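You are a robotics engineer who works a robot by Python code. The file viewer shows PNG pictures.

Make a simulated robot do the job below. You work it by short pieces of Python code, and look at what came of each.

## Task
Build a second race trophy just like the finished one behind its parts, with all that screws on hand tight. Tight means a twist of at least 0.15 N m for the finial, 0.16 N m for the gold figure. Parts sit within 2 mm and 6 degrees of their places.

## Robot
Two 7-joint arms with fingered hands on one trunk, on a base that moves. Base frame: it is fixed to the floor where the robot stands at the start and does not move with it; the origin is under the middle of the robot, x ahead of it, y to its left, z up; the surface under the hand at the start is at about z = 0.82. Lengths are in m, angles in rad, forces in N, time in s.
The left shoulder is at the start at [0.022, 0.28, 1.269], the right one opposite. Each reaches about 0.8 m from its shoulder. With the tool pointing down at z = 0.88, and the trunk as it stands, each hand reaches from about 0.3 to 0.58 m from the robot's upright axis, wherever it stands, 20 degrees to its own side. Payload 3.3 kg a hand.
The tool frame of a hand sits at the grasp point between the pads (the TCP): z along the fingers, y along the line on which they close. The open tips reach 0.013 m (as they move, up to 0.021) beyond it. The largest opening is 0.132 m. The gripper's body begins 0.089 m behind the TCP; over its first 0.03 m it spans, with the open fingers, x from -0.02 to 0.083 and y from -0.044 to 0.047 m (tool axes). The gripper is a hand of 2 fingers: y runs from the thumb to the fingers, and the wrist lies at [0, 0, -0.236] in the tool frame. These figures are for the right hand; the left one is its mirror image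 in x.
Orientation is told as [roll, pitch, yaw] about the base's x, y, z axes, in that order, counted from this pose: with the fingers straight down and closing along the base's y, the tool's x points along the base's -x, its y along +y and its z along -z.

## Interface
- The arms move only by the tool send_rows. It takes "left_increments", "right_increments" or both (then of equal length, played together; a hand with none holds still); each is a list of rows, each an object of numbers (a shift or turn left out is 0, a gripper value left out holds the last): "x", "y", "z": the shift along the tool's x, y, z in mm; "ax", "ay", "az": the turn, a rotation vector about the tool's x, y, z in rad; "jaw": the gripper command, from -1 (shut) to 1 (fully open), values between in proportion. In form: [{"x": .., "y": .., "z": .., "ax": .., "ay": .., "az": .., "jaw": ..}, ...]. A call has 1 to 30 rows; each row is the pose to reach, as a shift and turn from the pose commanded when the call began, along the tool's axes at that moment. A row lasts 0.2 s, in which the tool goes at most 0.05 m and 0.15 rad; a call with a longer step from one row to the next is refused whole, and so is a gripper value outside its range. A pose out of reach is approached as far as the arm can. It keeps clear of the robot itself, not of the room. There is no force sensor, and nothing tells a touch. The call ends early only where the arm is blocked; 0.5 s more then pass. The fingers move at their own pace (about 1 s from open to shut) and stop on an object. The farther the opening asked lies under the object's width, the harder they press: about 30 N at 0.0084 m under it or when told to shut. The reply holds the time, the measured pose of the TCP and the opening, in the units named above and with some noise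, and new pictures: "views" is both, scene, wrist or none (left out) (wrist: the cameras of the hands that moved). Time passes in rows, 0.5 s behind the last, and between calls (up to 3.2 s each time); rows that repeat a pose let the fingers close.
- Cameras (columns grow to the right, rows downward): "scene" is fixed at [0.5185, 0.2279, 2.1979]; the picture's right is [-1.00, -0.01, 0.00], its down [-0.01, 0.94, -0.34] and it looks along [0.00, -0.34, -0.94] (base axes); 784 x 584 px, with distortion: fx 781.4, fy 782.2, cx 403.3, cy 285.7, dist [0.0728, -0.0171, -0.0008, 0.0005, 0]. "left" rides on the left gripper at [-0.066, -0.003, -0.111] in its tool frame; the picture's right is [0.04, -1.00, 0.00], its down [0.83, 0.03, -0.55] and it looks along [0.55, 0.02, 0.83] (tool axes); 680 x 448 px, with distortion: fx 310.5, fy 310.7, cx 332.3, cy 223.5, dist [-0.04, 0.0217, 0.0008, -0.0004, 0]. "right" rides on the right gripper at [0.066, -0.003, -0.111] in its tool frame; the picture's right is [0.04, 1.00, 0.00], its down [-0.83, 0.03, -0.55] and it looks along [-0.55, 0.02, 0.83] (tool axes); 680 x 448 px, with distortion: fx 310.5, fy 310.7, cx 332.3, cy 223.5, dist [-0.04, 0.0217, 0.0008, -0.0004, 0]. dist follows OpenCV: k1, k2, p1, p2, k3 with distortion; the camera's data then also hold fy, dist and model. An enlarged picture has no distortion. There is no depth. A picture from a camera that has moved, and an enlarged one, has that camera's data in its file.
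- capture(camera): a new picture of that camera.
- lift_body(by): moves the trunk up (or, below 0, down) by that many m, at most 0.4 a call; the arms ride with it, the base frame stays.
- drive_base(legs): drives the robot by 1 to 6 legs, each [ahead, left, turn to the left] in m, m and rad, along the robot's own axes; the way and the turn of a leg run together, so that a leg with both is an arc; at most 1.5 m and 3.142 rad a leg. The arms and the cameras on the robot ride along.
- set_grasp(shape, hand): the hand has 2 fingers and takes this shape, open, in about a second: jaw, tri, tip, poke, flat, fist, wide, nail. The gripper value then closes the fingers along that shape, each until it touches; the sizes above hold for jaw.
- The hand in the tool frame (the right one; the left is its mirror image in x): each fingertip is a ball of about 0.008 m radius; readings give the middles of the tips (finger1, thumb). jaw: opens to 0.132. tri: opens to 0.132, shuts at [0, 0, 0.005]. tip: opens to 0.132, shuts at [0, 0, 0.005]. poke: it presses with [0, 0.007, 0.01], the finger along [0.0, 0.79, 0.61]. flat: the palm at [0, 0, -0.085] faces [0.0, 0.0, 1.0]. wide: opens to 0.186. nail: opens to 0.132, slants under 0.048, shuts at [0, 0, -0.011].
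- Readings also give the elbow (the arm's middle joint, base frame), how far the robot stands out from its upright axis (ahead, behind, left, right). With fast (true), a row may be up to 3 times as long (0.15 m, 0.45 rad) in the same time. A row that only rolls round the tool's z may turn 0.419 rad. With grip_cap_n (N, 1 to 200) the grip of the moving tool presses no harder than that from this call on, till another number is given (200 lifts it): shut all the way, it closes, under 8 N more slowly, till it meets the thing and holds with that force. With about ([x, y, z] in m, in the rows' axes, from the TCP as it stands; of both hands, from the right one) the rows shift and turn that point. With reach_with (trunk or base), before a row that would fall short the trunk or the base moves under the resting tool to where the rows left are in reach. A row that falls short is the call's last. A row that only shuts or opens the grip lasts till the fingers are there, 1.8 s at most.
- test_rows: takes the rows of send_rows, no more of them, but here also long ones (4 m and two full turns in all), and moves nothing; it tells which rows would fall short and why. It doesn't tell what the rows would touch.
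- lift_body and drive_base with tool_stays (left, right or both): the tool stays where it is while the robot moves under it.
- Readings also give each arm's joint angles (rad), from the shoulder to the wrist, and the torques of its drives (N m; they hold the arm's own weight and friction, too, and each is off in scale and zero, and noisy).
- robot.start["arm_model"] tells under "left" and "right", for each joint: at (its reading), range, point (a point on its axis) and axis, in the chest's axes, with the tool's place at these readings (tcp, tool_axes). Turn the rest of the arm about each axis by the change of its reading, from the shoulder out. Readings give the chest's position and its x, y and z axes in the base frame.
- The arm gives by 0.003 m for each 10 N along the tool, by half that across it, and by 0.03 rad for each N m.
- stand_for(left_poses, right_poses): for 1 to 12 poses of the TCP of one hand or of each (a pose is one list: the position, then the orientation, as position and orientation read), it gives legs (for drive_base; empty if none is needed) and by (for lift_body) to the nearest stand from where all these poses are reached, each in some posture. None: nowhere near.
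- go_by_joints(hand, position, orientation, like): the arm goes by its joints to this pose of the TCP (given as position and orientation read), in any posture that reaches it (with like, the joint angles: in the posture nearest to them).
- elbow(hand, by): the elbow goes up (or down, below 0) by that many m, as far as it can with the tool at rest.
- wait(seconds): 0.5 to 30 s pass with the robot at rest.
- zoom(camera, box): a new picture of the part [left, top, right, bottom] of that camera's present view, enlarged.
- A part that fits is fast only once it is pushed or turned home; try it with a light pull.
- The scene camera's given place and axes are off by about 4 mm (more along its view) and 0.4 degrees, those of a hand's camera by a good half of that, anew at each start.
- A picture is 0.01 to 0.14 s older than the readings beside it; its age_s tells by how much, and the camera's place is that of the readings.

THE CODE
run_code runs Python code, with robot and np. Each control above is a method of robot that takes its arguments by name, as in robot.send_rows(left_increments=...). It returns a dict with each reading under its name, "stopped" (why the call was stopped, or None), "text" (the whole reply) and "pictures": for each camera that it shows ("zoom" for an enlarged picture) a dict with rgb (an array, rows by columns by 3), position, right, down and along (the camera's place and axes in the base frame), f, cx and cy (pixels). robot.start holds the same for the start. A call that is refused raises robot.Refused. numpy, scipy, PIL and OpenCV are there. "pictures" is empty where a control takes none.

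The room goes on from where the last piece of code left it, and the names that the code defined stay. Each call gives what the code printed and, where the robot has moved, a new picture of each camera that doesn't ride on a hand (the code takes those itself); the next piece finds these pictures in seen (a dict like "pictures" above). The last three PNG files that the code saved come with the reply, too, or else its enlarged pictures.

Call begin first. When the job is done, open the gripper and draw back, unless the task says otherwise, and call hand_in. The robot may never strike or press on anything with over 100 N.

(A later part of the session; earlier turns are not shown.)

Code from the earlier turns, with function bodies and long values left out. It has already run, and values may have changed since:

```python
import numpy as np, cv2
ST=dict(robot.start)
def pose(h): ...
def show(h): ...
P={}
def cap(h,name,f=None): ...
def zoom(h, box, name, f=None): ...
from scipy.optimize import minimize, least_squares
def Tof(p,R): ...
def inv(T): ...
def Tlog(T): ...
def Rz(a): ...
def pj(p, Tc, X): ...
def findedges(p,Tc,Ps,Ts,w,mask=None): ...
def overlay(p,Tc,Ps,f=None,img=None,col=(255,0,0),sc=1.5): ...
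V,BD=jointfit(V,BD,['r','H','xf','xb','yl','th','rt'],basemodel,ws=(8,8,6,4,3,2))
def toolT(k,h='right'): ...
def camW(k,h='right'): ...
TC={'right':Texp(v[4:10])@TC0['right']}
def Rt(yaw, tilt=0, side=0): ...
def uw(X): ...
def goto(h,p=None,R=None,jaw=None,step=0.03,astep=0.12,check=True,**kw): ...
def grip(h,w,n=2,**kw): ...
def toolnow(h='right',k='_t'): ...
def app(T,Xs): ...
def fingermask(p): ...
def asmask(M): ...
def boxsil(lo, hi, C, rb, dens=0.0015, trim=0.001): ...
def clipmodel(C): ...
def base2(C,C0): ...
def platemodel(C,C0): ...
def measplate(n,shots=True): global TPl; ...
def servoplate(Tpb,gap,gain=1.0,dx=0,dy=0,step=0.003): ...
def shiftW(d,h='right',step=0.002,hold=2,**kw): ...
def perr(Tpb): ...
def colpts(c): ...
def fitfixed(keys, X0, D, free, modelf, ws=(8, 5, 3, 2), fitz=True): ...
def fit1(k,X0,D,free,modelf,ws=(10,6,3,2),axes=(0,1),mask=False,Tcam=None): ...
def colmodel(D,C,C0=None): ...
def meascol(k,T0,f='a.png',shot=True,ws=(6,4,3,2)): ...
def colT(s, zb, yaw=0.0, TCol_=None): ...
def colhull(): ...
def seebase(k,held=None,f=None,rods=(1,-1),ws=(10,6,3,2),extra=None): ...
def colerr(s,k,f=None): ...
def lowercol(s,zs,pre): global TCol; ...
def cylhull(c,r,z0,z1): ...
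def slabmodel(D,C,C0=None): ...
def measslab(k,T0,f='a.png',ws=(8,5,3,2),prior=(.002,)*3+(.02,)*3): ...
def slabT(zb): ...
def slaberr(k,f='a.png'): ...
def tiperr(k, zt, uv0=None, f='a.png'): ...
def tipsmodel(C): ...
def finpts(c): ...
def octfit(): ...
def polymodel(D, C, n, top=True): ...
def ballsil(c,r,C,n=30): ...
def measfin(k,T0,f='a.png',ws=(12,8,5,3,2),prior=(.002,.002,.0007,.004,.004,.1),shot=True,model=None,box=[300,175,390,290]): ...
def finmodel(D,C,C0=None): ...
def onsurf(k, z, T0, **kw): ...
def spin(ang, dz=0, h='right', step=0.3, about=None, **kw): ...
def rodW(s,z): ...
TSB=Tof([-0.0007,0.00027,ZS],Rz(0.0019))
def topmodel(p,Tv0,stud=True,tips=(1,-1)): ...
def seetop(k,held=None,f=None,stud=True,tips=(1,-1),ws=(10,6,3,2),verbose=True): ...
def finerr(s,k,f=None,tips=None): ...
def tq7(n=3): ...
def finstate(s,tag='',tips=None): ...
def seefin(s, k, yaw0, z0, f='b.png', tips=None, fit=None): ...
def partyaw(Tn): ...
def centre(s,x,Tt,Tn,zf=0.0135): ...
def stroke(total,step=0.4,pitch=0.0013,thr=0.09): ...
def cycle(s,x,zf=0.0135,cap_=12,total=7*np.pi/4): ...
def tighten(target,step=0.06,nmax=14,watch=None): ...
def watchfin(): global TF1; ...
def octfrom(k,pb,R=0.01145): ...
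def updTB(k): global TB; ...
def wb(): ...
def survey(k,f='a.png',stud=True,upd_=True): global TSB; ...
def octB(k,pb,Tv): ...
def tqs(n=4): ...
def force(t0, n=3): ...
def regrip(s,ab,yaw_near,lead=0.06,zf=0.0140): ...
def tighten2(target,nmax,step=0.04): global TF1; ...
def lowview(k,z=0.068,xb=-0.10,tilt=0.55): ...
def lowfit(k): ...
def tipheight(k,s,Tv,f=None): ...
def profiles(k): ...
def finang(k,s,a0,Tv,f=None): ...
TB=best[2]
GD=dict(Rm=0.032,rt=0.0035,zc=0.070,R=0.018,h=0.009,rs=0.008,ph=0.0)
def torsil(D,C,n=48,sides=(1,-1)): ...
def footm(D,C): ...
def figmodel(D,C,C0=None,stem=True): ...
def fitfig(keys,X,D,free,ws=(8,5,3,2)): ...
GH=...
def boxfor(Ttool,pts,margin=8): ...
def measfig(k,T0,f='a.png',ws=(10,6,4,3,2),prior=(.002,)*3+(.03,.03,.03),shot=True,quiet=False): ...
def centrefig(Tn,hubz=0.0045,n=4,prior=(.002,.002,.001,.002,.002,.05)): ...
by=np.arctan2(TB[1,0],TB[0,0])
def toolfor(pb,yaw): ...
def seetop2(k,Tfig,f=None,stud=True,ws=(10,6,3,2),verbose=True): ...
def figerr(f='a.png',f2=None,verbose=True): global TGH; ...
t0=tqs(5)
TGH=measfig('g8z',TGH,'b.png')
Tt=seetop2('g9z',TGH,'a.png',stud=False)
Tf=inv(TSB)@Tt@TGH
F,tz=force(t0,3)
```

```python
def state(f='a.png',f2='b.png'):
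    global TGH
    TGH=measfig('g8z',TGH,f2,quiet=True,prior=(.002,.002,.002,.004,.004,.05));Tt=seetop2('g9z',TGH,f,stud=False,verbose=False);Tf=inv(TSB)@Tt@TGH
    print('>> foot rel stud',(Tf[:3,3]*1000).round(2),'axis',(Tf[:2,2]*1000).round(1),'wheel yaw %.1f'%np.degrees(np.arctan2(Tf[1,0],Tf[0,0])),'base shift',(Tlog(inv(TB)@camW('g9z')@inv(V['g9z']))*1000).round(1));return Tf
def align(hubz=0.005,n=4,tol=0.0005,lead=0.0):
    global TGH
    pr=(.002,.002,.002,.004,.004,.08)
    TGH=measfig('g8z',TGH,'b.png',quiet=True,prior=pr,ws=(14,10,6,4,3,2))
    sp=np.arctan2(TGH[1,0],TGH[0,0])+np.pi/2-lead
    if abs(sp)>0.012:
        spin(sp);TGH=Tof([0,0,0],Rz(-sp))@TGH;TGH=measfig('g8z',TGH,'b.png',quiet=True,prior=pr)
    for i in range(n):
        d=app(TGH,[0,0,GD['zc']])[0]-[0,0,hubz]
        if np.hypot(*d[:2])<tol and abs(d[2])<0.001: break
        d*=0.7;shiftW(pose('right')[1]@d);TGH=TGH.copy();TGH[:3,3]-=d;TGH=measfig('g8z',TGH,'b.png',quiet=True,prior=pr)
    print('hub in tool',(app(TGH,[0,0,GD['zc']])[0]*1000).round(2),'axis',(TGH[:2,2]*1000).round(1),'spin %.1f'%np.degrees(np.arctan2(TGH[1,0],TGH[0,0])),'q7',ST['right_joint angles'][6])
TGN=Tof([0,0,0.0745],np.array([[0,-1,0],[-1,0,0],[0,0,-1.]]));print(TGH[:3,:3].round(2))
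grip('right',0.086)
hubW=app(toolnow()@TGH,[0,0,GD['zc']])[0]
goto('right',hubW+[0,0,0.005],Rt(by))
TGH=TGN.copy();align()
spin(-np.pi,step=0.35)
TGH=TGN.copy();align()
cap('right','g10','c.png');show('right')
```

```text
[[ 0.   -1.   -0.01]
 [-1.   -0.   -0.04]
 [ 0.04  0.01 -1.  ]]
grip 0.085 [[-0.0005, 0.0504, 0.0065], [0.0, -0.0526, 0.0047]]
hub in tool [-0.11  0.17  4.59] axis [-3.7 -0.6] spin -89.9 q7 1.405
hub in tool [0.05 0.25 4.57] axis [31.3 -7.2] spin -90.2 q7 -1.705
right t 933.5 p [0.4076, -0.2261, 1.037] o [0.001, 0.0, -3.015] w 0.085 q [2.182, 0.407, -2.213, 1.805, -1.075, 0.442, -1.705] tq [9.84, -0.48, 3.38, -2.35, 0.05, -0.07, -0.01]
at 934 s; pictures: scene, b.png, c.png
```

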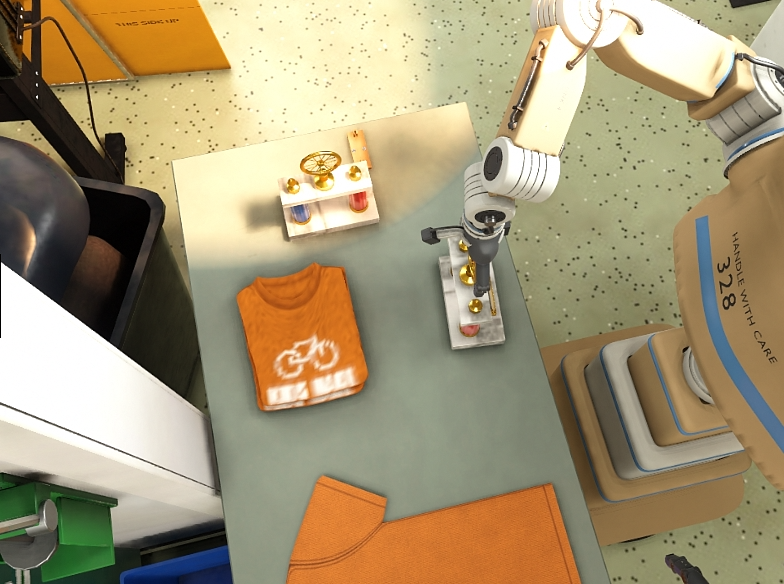

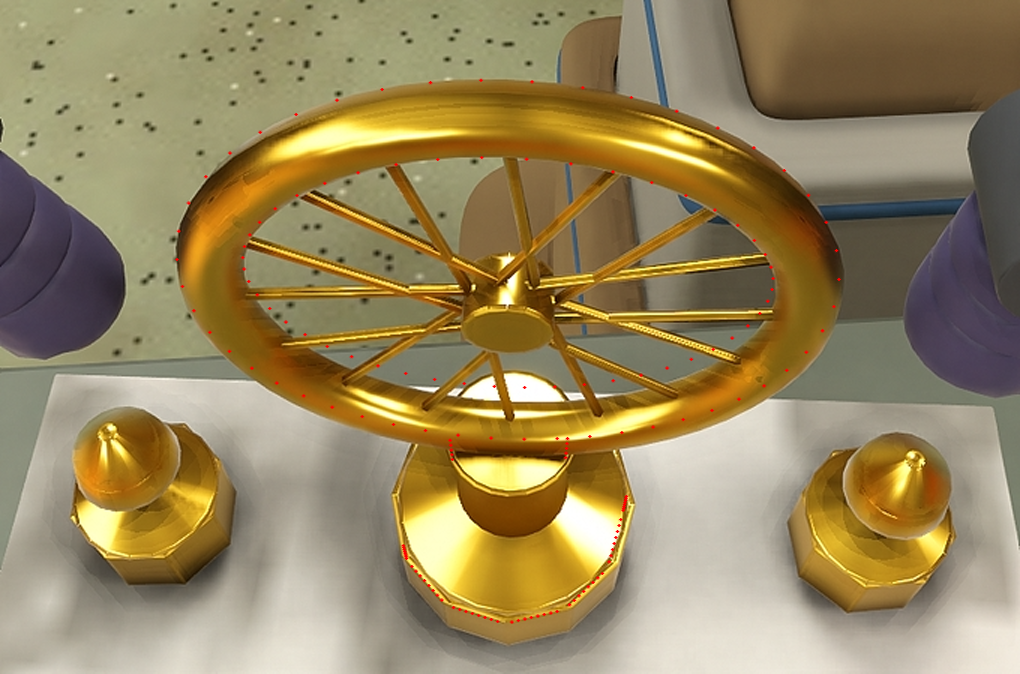

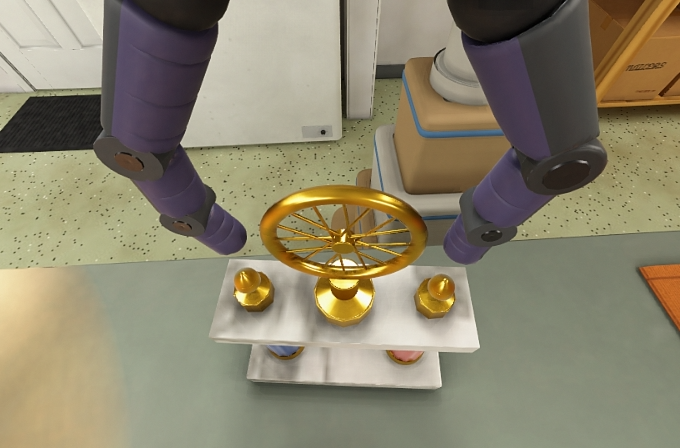

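```python
def measup(T0,f='b.png',shot=True,dxs=(-.002,-.001,0,.001,.002),k='g8z',quiet=False,sps=(0,)):
    # upright figure: only shift and spin are free
    if shot: zoom('right',boxfor(T0,GH,12),k)
    p=P[k];mk=asmask(fingermask(p));Rw=toolT(k)[:3,:3];upt=Rw.T@np.array([0,0,1.]);best=None
    def mkT(v):
        ex=np.array([np.cos(v[3]),np.sin(v[3]),0]);ex-=upt*(ex@upt);ex/=np.linalg.norm(ex);Rf_=np.c_[ex,np.cross(upt,ex),upt];return Tof(v[:3]-upt*GD['zc'],Rf_)
    h0=app(T0,[0,0,GD['zc']])[0];s0=np.arctan2(T0[1,0],T0[0,0])
    for dx in dxs:
      for ds in sps:
        v=np.r_[h0+[dx,0,0],s0+ds]
        for w in(8,5,3,2):
            Tc=inv(mkT(v))@TC['right'];Ps,Ts=figmodel(GD,Tc[:3,3]);E,n,ok=findedges(p,Tc,Ps,Ts,w,mk)
            s=least_squares(lambda x:((pj(p,inv(mkT(x))@TC['right'],Ps)-E)*n).sum(1)[ok],v,loss='cauchy',f_scale=max(.5,w/5),x_scale=[1e-3]*3+[2e-2]);v=s.x
        sc=np.exp(-s.fun**2/2).sum()
        if best is None or sc>best[0]: best=(sc,v,len(Ps))
    T=mkT(best[1])
    if not quiet: print('hub in tool',(best[1][:3]*1000).round(2),'spin %.1f'%np.degrees(best[1][3]),'score %.0f/%d'%(best[0],best[2]))
    if f: Tv=inv(T)@TC['right'];overlay(p,Tv,figmodel(GD,Tv[:3,3])[0],f)
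    return T
TGH=measup(TGN)
```

```text
hub in tool [1.33 0.05 4.26] spin -89.7 score 114/162
at 934 s; pictures: b.png
```

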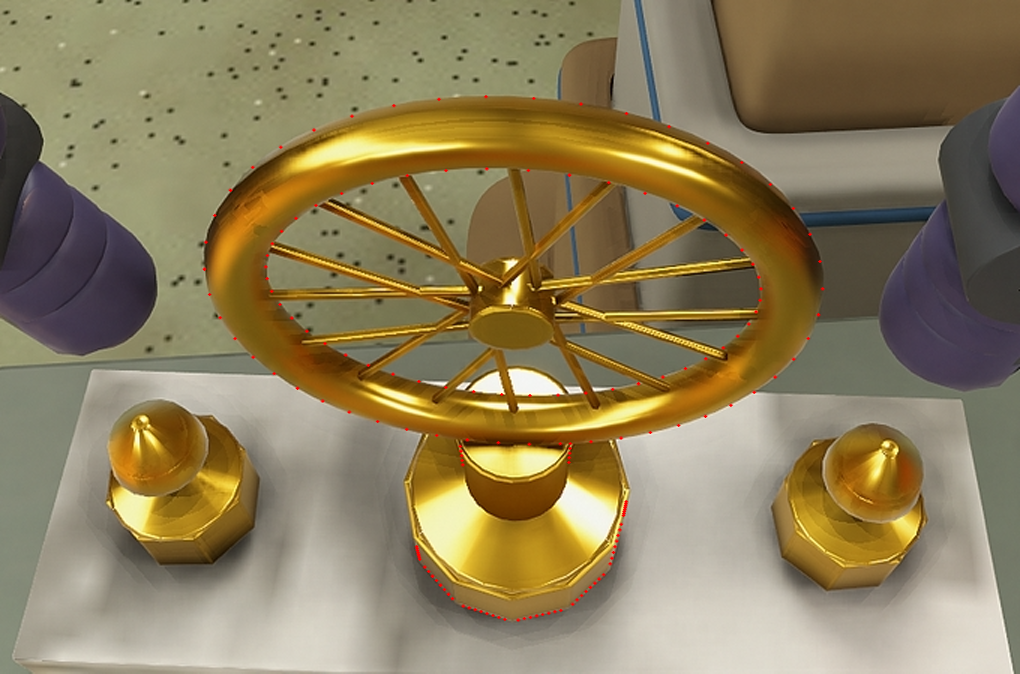

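```python
def align(hubz=0.005,n=4,tol=0.0005,lead=0.0,xo=0.0):
    global TGH
    TGH=measup(TGH,quiet=True)
    sp=np.arctan2(TGH[1,0],TGH[0,0])+np.pi/2-lead
    if abs(sp)>0.015:
        spin(sp);TGH=Tof([0,0,0],Rz(-sp))@TGH;TGH=measup(TGH,quiet=True)
    for i in range(n):
        d=app(TGH,[0,0,GD['zc']])[0]-[xo,0,hubz]
        if np.hypot(*d[:2])<tol and abs(d[2])<0.001: break
        d*=0.7;shiftW(pose('right')[1]@d);TGH=TGH.copy();TGH[:3,3]-=d;TGH=measup(TGH,quiet=True,dxs=(-.001,0,.001))
    print('aligned: hub in tool',(app(TGH,[0,0,GD['zc']])[0]*1000).round(2),'spin %.1f'%np.degrees(np.arctan2(TGH[1,0],TGH[0,0])),'q7',ST['right_joint angles'][6])
def turn(total,step=0.4,pitch=0.001,thr=0.07):
    done=0
    while done<total-1e-6:
        a_=min(step,total-done)
        if ST['right_joint angles'][6]+a_>2.93: break
        spin(a_,pitch*a_/(2*np.pi),step=0.2);done+=a_;F,tz=force(t0,1)
        if abs(tz)>thr: F,tz=force(t0,3)
        print('  %.2f'%done,'F',F.round(1),'tz %.3f'%tz,'w',ST['right_gripper_width'])
        if abs(tz)>thr or np.hypot(*F[:2])>7: break
    return done
align()
t0=tqs(5)
grip('right',0.076);grip('right',0.0,n=3,grip_cap_n=7)
F,tz=force(t0,3);print('   F',F.round(1),'tz %.3f'%tz)
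shiftW(np.array([0,0,-0.0008]));F,tz=force(t0,3);print('   F',F.round(1),'tz %.3f'%tz)
TOT=turn(np.pi)
TGH=measup(TGN);Tf=state();show('right')
```

```text
aligned: hub in tool [0.25 0.17 5.36] spin -89.8 q7 -1.709
grip 0.0771 [[0.0004, 0.0458, 0.0049], [-0.0003, -0.0473, 0.0051]]
grip 0.0657 [[0.0007, 0.0408, 0.0051], [-0.0005, -0.0422, 0.0039]]
   F [0.  0.4 0.2] tz -0.000
   F [ 0.3  0.1 -1.2] tz -0.004
  0.40 F [ 0.8  0.1 -1.3] tz 0.030 w 0.0656
  0.80 F [ 0.4 -0.5 -0.9] tz 0.030 w 0.0656
  1.20 F [-0.2 -0.2 -0.2] tz 0.009 w 0.0656
  1.60 F [ 0.4 -0.3  0.6] tz 0.019 w 0.0656
  2.00 F [-0.5 -0.1 -0.2] tz 0.049 w 0.0656
  2.40 F [-0.3 -0.3 -0.4] tz 0.028 w 0.0656
  2.80 F [-2.4 -0.2  0.7] tz 0.018 w 0.0657
  3.14 F [-0.6 -1.7  0.9] tz 0.049 w 0.0657
hub in tool [0.09 0.43 4.48] spin -90.4 score 107/162
>> foot rel stud [-0.39 -0.04  3.75] axis [-2.3 -3.2] wheel yaw -89.6 base shift [-1.3 -0.6  0.1 -1.4  3.6  2.5]
right t 949.5 p [0.408, -0.228, 1.0363] o [0.0, 0.006, 0.13] w 0.0657 q [2.079, 0.456, -2.051, 1.772, -1.239, 0.387, 1.377] tq [9.61, -0.72, 3.15, -2.26, -0.48, 0.04, 0.01]
at 949 s; pictures: scene, b.png, a.png
```

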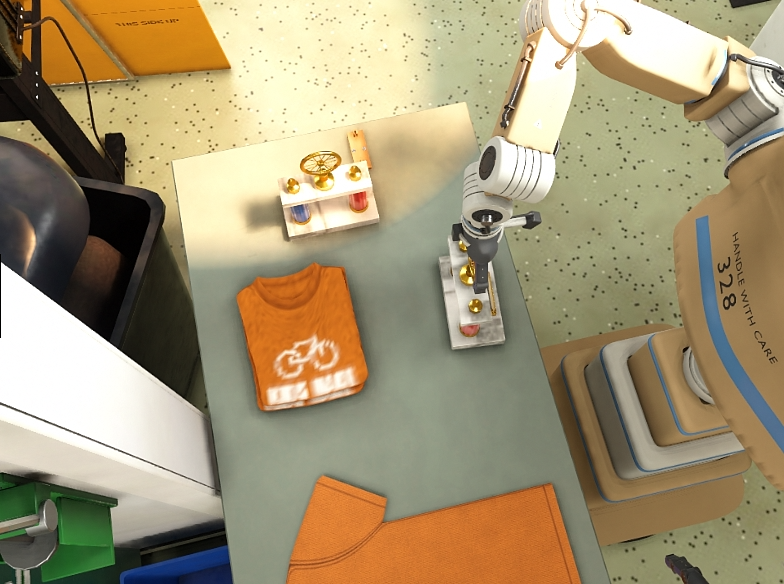

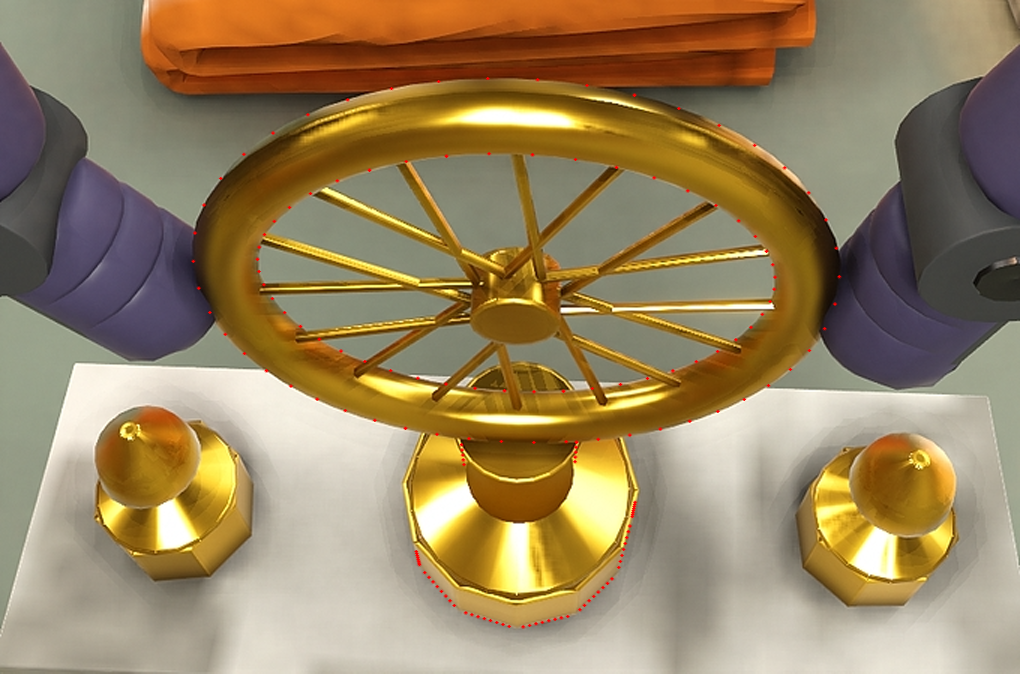

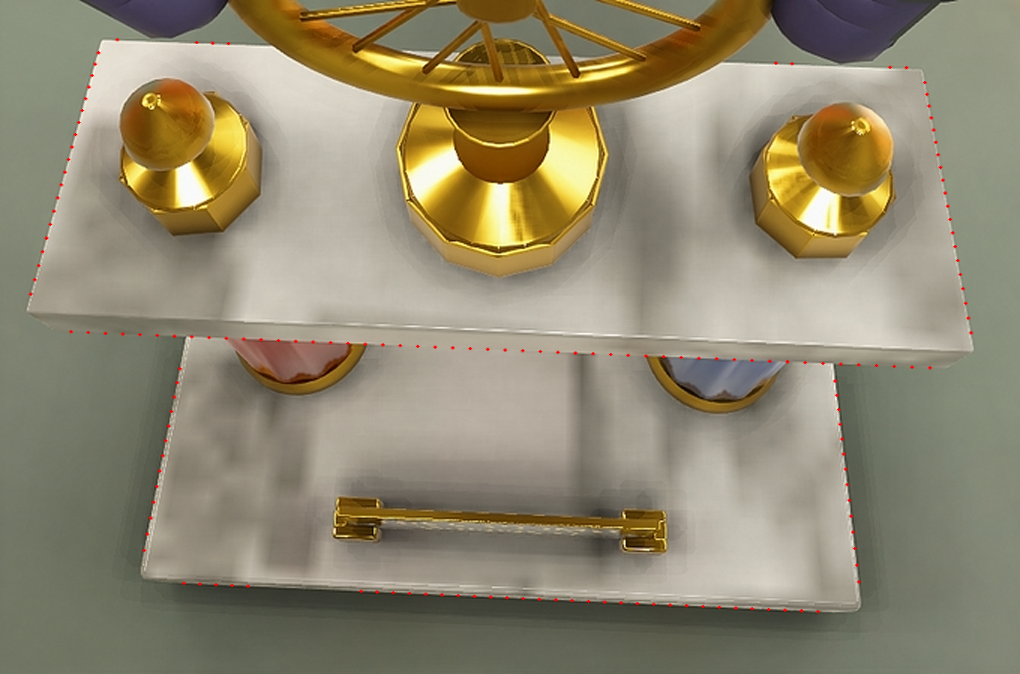

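```python
def halfturn(total=np.pi,thr=0.07,cap_=7,push=0.0006):
    global TGH,TOT,t0,Tf
    grip('right',0.086)
    spin(-np.pi,step=0.35);TGH=TGN.copy();align();t0=tqs(4)
    grip('right',0.076);grip('right',0.0,n=3,grip_cap_n=cap_)
    shiftW(np.array([0,0,-push]));dn=turn(total,step=np.pi/6,thr=thr);TOT+=dn
    if dn>np.pi-0.01: TGH=measup(TGN,quiet=True);Tf=state()
    print('TOTAL turns %.2f'%(TOT/2/np.pi));return dn
for i in range(3):
    if halfturn()<np.pi-0.01: break
show('right')
```

```text
grip 0.0862 [[-0.0004, 0.0516, 0.0053], [-0.0002, -0.0517, 0.0055]]
aligned: hub in tool [0.27 0.37 4.47] spin -90.7 q7 -1.705
grip 0.0773 [[0.0005, 0.0466, 0.005], [0.0002, -0.0474, 0.0047]]
grip 0.0663 [[-0.0008, 0.0409, 0.0046], [0.0006, -0.0418, 0.0055]]
  0.52 F [ 1.7 -0.1 -0.1] tz -0.009 w 0.0663
  1.05 F [ 3.3 -0.2 -0.8] tz 0.022 w 0.0663
  1.57 F [1.3 1.1 0. ] tz 0.001 w 0.0663
  2.09 F [1.4 0.8 0.7] tz 0.032 w 0.0663
  2.62 F [1.  0.5 1.3] tz 0.022 w 0.0662
  3.14 F [1.  0.  0.1] tz 0.021 w 0.0662
>> foot rel stud [-0.36 -0.05  3.19] axis [-0.9 -2.6] wheel yaw -88.9 base shift [-0.4 -0.3  0.3 -0.1  1.7  1.6]
TOTAL turns 1.00
grip 0.0848 [[0.0001, 0.051, 0.0063], [-0.0004, -0.0523, 0.005]]
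aligned: hub in tool [-0.24  0.25  4.  ] spin -90.8 q7 -1.716
grip 0.0761 [[0.0, 0.0453, 0.0053], [0.0, -0.0462, 0.0052]]
grip 0.0657 [[0.0002, 0.0411, 0.0051], [-0.0002, -0.0415, 0.0052]]
  0.52 F [-1.2  0.4  0.5] tz 0.043 w 0.0656
  1.05 F [-0.7  1.5  0.1] tz 0.042 w 0.0655
  1.57 F [0.8 1.7 1.5] tz 0.052 w 0.0656
  2.09 F [1.5 1.6 0.4] tz 0.022 w 0.0656
  2.62 F [1.2 1.9 0.4] tz 0.042 w 0.0655
  3.14 F [0.7 0.6 0.8] tz 0.001 w 0.0655
>> foot rel stud [-0.42 -0.03  2.76] axis [-1.3 -2.7] wheel yaw -88.6 base shift [-0.7  0.9  0.7 -0.7  3.6 -3. ]
TOTAL turns 1.50
grip 0.0842 [[0.0003, 0.0504, 0.0052], [0.0006, -0.0521, 0.0053]]
aligned: hub in tool [ 0.09 -0.03  5.29] spin -90.3 q7 -1.731
grip 0.0771 [[0.0, 0.0455, 0.0056], [-0.0006, -0.0473, 0.0052]]
grip 0.0658 [[-0.0001, 0.0407, 0.0047], [0.0005, -0.0415, 0.0044]]
  0.52 F [-0.3 -0.3 -0.9] tz 0.037 w 0.0655
  1.05 F [ 0.8 -0.  -0.4] tz 0.017 w 0.0655
  1.57 F [-2.   0.1  0.1] tz -0.003 w 0.0655
  2.09 F [ 0.2  0.1 -1.3] tz 0.017 w 0.0655
  2.62 F [ 0.7 -0.6 -1.2] tz 0.016 w 0.0655
  3.14 F [-0.7 -0.2  0.5] tz -0.012 w 0.0655
>> foot rel stud [-0.24  0.21  2.18] axis [-2.9 -6.3] wheel yaw -88.0 base shift [-1.2 -0.3  0.1 -2.1  1.5  0.9]
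TOTAL turns 2.00
right t 996.7 p [0.4078, -0.2261, 1.034] o [0.001, 0.001, 0.146] w 0.0655 q [2.08, 0.454, -2.053, 1.773, -1.234, 0.387, 1.361] tq [9.65, -0.06, 3.5, -2.31, -0.03, 0.15, -0.05]
at 997 s; pictures: scene, b.png, a.png
```

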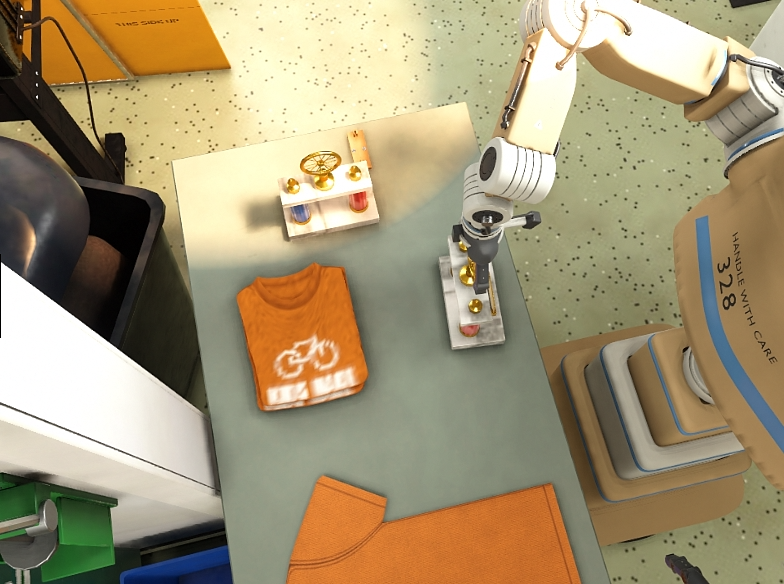

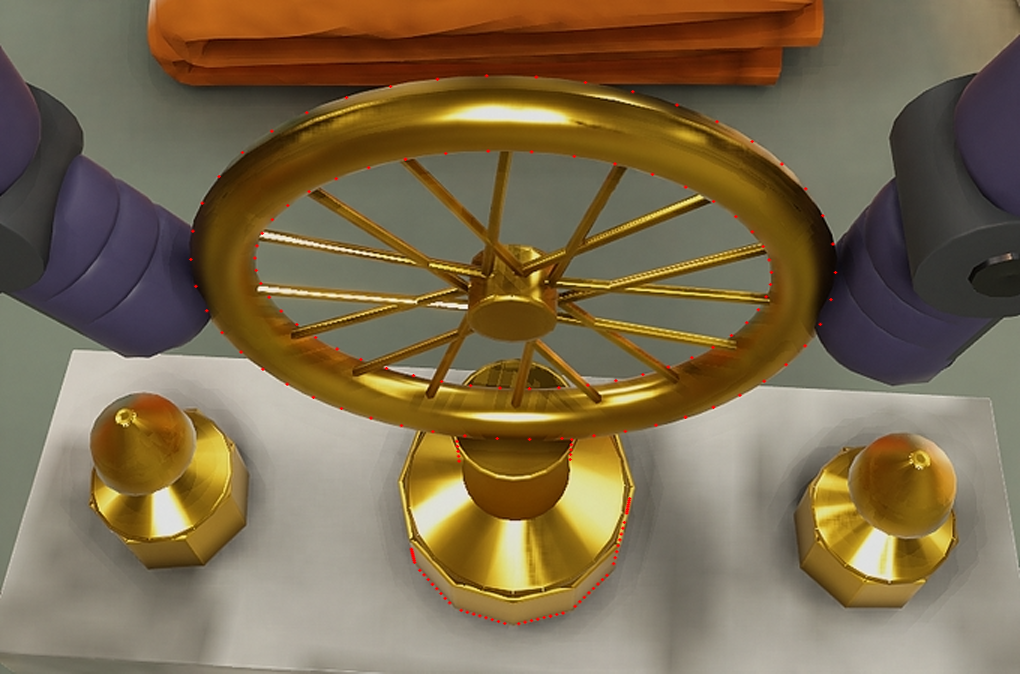

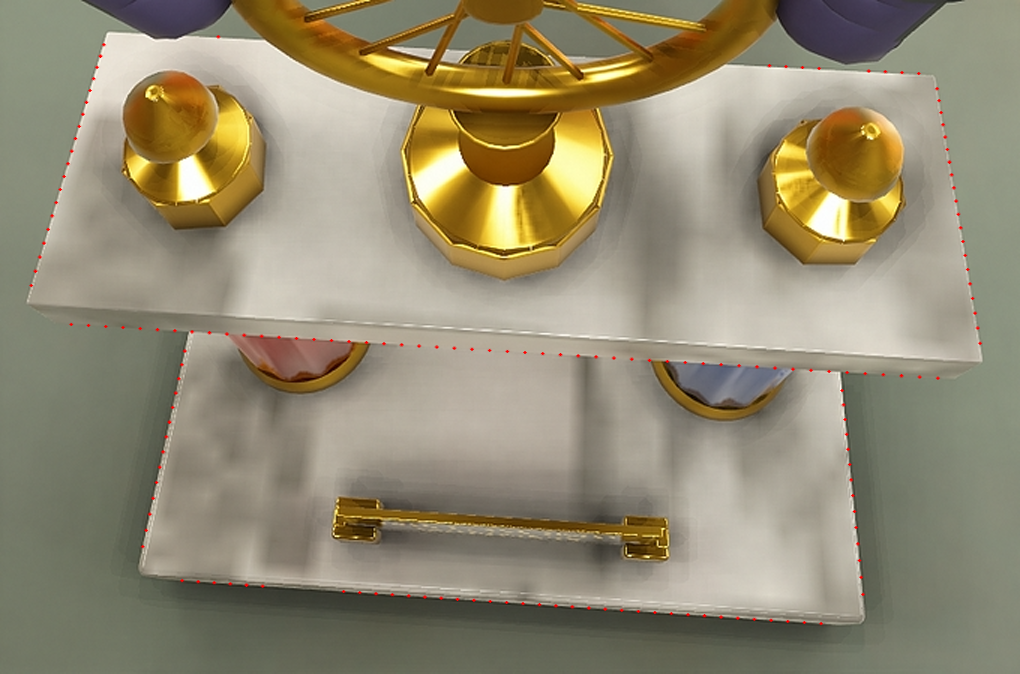

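```python
for i in range(3):
    if halfturn()<np.pi-0.01: break
show('right')
```

```text
grip 0.0838 [[-0.0004, 0.0515, 0.0065], [0.0002, -0.0519, 0.0051]]
aligned: hub in tool [ 0.01 -0.17  4.21] spin -90.6 q7 -1.733
grip 0.0775 [[-0.0004, 0.0464, 0.0062], [0.0002, -0.047, 0.0048]]
grip 0.0659 [[-0.0006, 0.041, 0.0052], [0.0007, -0.0414, 0.0062]]
  0.52 F [-0.3 -0.6  0.6] tz 0.018 w 0.0658
  1.05 F [-0.2 -0.5  1.3] tz 0.027 w 0.0658
  1.57 F [-4.4 -0.3  1.8] tz -0.012 w 0.0658
  2.09 F [-3.6 -0.4  1.9] tz -0.001 w 0.0659
  2.62 F [-3.  -0.7  1.7] tz 0.007 w 0.0655
  3.14 F [-1.2 -0.2  1.3] tz -0.032 w 0.0655
>> foot rel stud [-0.36 -0.01  1.77] axis [-2.5 -2.6] wheel yaw -87.8 base shift [-0.5  0.4 -0.4 -1.2  3.4  0.3]
TOTAL turns 2.50
grip 0.0867 [[0.0, 0.0515, 0.006], [0.0001, -0.0518, 0.0056]]
aligned: hub in tool [0.18 0.32 4.5 ] spin -90.3 q7 -1.754
grip 0.0774 [[-0.0001, 0.045, 0.0062], [-0.001, -0.0462, 0.0042]]
grip 0.066 [[-0.0006, 0.0405, 0.0051], [-0.0001, -0.042, 0.0038]]
  0.52 F [ 0.5 -0.6  1.6] tz 0.020 w 0.066
  1.05 F [ 1.4 -0.3  2.1] tz 0.020 w 0.066
  1.57 F [0.5 0.3 0.2] tz 0.019 w 0.0659
  2.09 F [1.  1.1 1.5] tz -0.000 w 0.0659
  2.62 F [1.7 1.5 1.2] tz 0.059 w 0.0659
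  3.14 F [ 0.6  1.2 -0. ] tz 0.039 w 0.0659
>> foot rel stud [-0.37 -0.03  1.16] axis [-0.7 -2.7] wheel yaw -87.1 base shift [-0.7  0.2 -0.1 -2.1  2.4  0.5]
TOTAL turns 3.00
grip 0.0858 [[0.0003, 0.0505, 0.0048], [0.0005, -0.0522, 0.005]]
aligned: hub in tool [-0.03  0.34  4.25] spin -90.6 q7 -1.754
grip 0.0769 [[0.0003, 0.0458, 0.0052], [-0.001, -0.0471, 0.005]]
grip 0.0658 [[0.0004, 0.0406, 0.0048], [-0.0012, -0.0412, 0.0052]]
  0.52 F [ 1.1 -0.1 -0.1] tz 0.033 w 0.0658
  1.05 F [-0.1 -0.3  1.6] tz -0.019 w 0.0659
  1.57 F [ 0.6 -0.3  0.2] tz -0.019 w 0.0659
  2.09 F [-2.6  0.3  1.6] tz 0.011 w 0.0658
  2.62 F [-0.9 -0.2  2.1] tz -0.008 w 0.0658
  3.14 F [ 0.5 -0.8  1.1] tz 0.032 w 0.0658
>> foot rel stud [-0.37 -0.03  0.77] axis [-1.6 -3. ] wheel yaw -86.7 base shift [-0.8 -0.1  0.1 -1.3  3.9  0.8]
TOTAL turns 3.50
right t 1041.8 p [0.4089, -0.227, 1.032] o [0.0, 0.005, 0.168] w 0.0658 q [2.061, 0.457, -2.033, 1.77, -1.251, 0.372, 1.337] tq [9.86, -0.66, 3.73, -2.59, -0.22, -0.21, 0.0]
at 1042 s; pictures: scene, b.png, a.png
```

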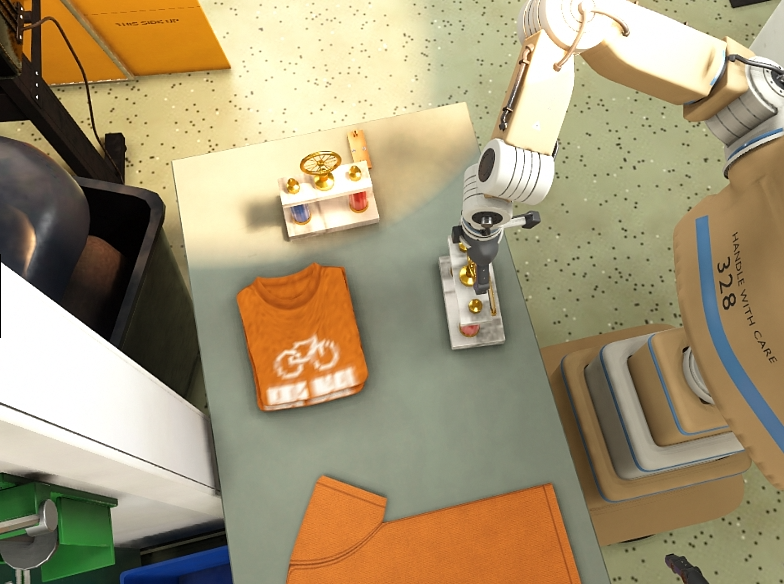

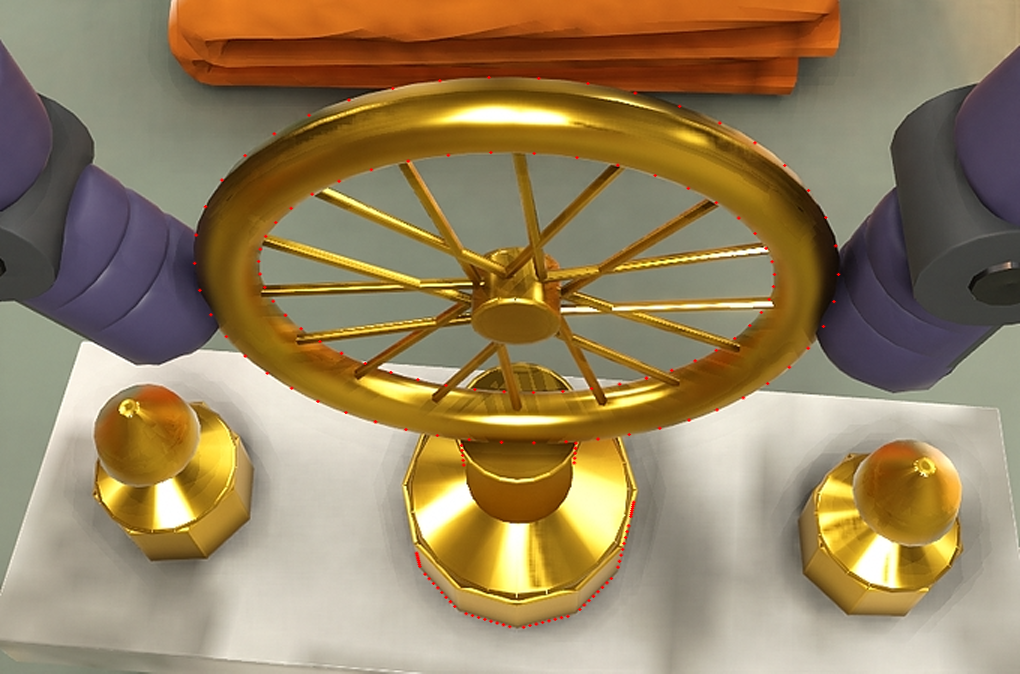

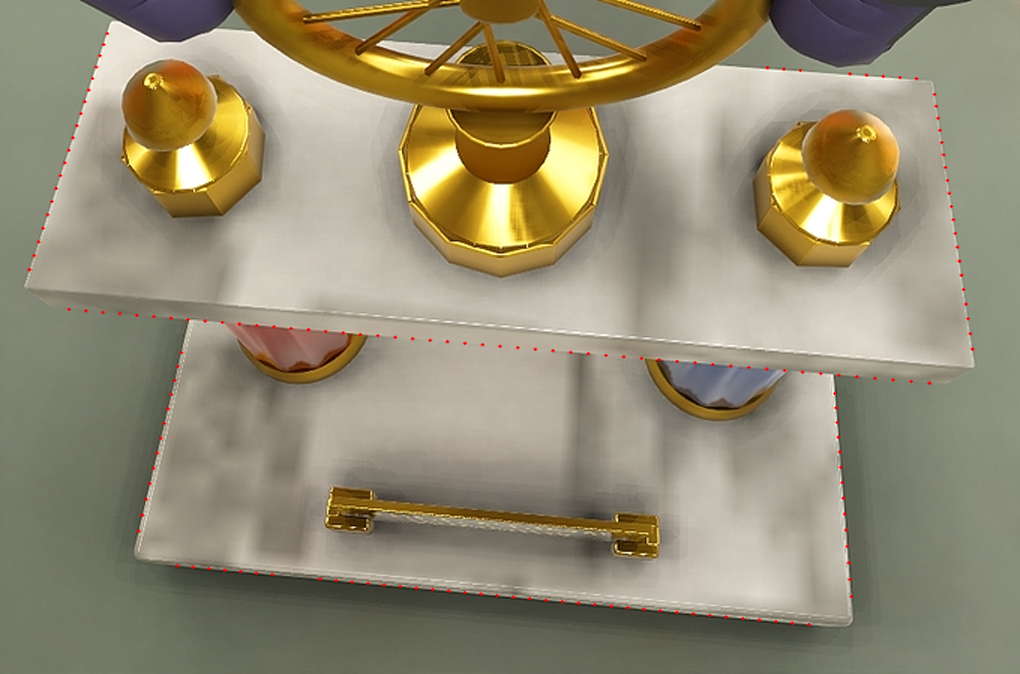

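```python
dn=halfturn(cap_=10,push=0.001)
show('right')
```

```text
grip 0.0846 [[-0.0006, 0.0508, 0.0069], [0.0003, -0.0526, 0.0046]]
aligned: hub in tool [0.07 0.35 5.42] spin -90.0 q7 -1.775
grip 0.0749 [[-0.0001, 0.0439, 0.0052], [0.0004, -0.0457, 0.0048]]
grip 0.0648 [[0.0006, 0.0416, 0.0048], [-0.0001, -0.041, 0.0051]]
  0.52 F [-0.1  0.4 -0.7] tz 0.015 w 0.0648
  1.05 F [ 0.3  0.6 -1.6] tz 0.054 w 0.0649
  1.57 F [-0.7  0.4 -0.8] tz 0.036 w 0.0647
  2.09 F [-1.1 -0.  -0.5] tz 0.045 w 0.0647
  2.62 F [ 0.5  0.5 -2.3] tz 0.053 w 0.0647
  3.14 F [-0.1  0.4 -1.8] tz 0.197 w 0.0648
>> foot rel stud [-0.33 -0.09  0.24] axis [-1.8 -2.5] wheel yaw -84.1 base shift [-1.9 -0.4 -0.1 -1.3  3.7  1.1]
TOTAL turns 4.00
right t 1060.0 p [0.4085, -0.2272, 1.0313] o [0.002, 0.0, 0.197] w 0.0648 q [2.066, 0.459, -2.037, 1.773, -1.246, 0.37, 1.311] tq [8.9, -0.55, 3.31, -2.19, 0.05, -0.07, 0.15]
at 1060 s; pictures: scene, b.png, a.png
```

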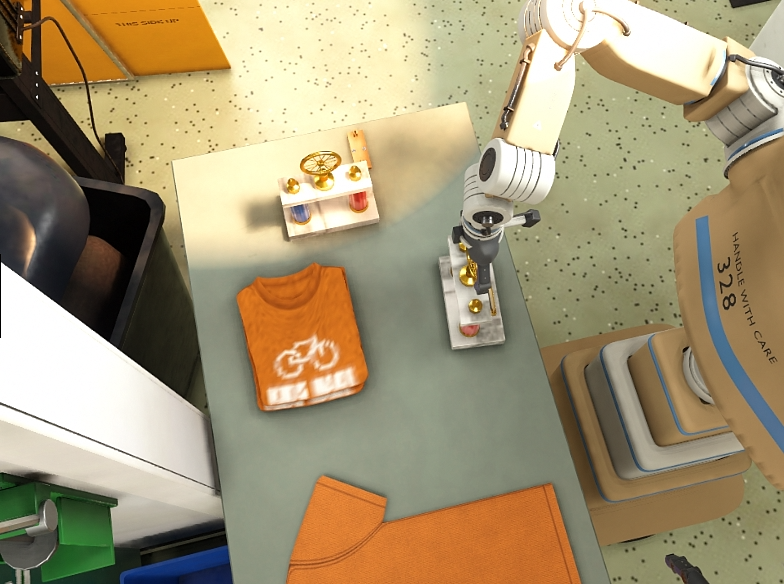

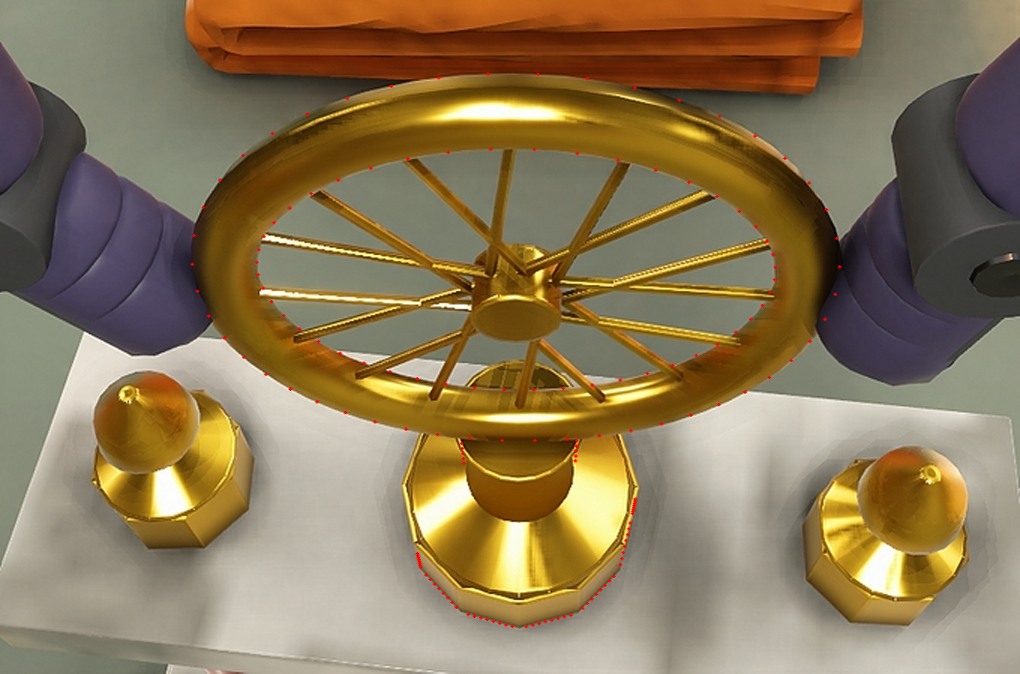

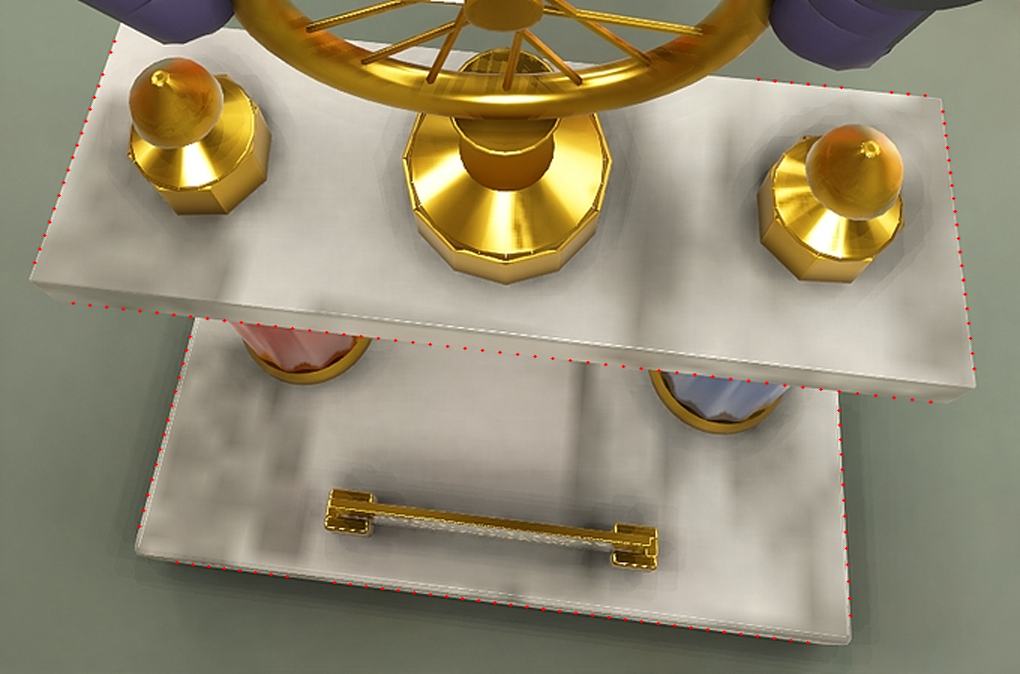

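```python
shiftW(np.array([0,0,-0.0008]));F,tz=force(t0,4);print('F',F.round(1),'tz %.3f'%tz)
for i in range(8):
    spin(0.03,0,step=0.015);F,tz=force(t0,5)
    Tf=state();print('     F',F.round(1),'tz %.3f'%tz,'w',ST['right_gripper_width'],'hand yaw',ST['right_orientation'][2],'in hand %.1f'%np.degrees(np.arctan2(TGH[1,0],TGH[0,0])))
    if np.degrees(np.arctan2(Tf[1,0],Tf[0,0]))<-90.3 or tz>0.33: break
```

```text
F [ 0.1  0.4 -1.9] tz 0.201
>> foot rel stud [-0.37 -0.05  0.22] axis [-1.4 -2.7] wheel yaw -85.7 base shift [-1.1 -0.6 -0.6 -1.8  2.5 -0.3]
     F [-0.   1.2 -2.3] tz 0.227 w 0.0648 hand yaw 0.165 in hand -92.1
>> foot rel stud [-0.39 -0.03  0.24] axis [-1.1 -3.3] wheel yaw -87.2 base shift [-0.9 -0.5 -0.6 -2.8  3.3 -0.6]
     F [ 0.1  0.4 -2.1] tz 0.217 w 0.0648 hand yaw 0.135 in hand -92.2
>> foot rel stud [-0.34 -0.03  0.1 ] axis [-0.  -3.3] wheel yaw -88.8 base shift [-0.7 -0.5 -0.1 -2.3  1.2 -2.6]
     F [ 2.7  0.3 -2.5] tz 0.225 w 0.0648 hand yaw 0.102 in hand -92.2
>> foot rel stud [-0.35 -0.    0.31] axis [-1.5 -3.5] wheel yaw -90.3 base shift [-0.9 -0.7  0.  -2.6  1.3 -2.5]
     F [ 1.1  0.2 -0.8] tz 0.217 w 0.0648 hand yaw 0.077 in hand -92.3
>> foot rel stud [-0.36  0.    0.18] axis [-0.9 -3.4] wheel yaw -90.4 base shift [-0.4 -1.3 -0.5 -2.7  1.4 -2.3]
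     F [ 0.4  0.5 -1.4] tz 0.368 w 0.0649 hand yaw 0.055 in hand -93.5
at 1076 s; pictures: scene, b.png, a.png
```

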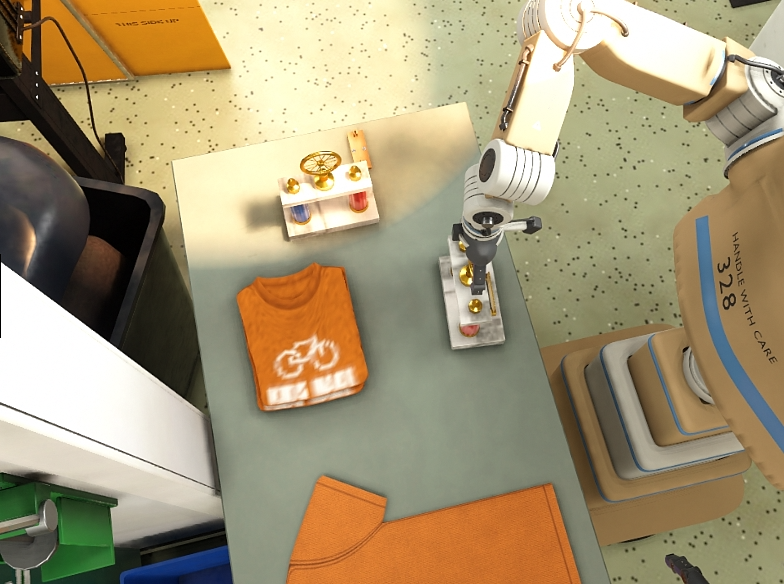

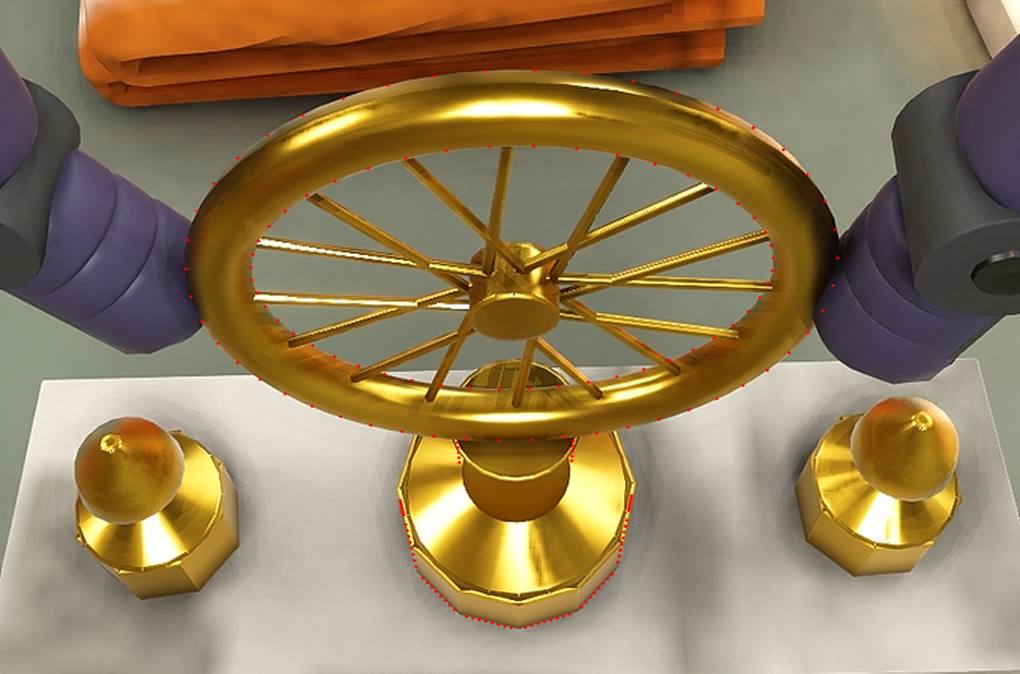

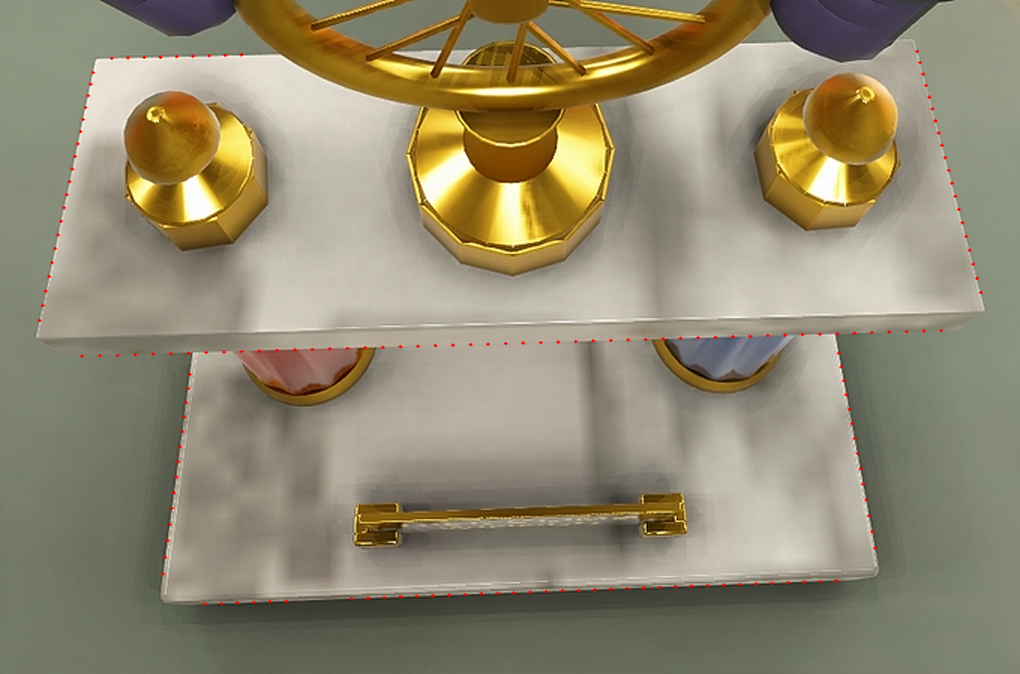

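```python
grip('right',0.10,n=3)
Tf=state()
p,R=pose('right')
goto('right',p+[0,0,0.07],R,step=0.01)
goto('right',app(TB,[-0.06,0,0.26])[0],Rt(by,0.1),step=0.015)
grip('right',0.12)
cap('right','f1','c.png');show('right')
```

```text
grip 0.0997 [[0.0005, 0.0566, 0.005], [0.0004, -0.0583, 0.0045]]
>> foot rel stud [-0.37 -0.1   0.2 ] axis [-0.4 -2.1] wheel yaw -90.2 base shift [-0.6 -0.2 -0.2 -0.7  1.2 -1. ]
grip 0.1194 [[0.0005, 0.0684, 0.0054], [0.0004, -0.0693, 0.005]]
right t 1082.3 p [0.3504, -0.2313, 1.1035] o [0.0, -0.098, 0.123] w 0.1194 q [2.365, 0.52, -2.0, 2.15, -1.206, 0.454, 1.691] tq [8.03, -1.11, 3.33, -2.98, 0.01, -0.09, -0.05]
at 1082 s; pictures: scene, b.png, a.png, c.png
```

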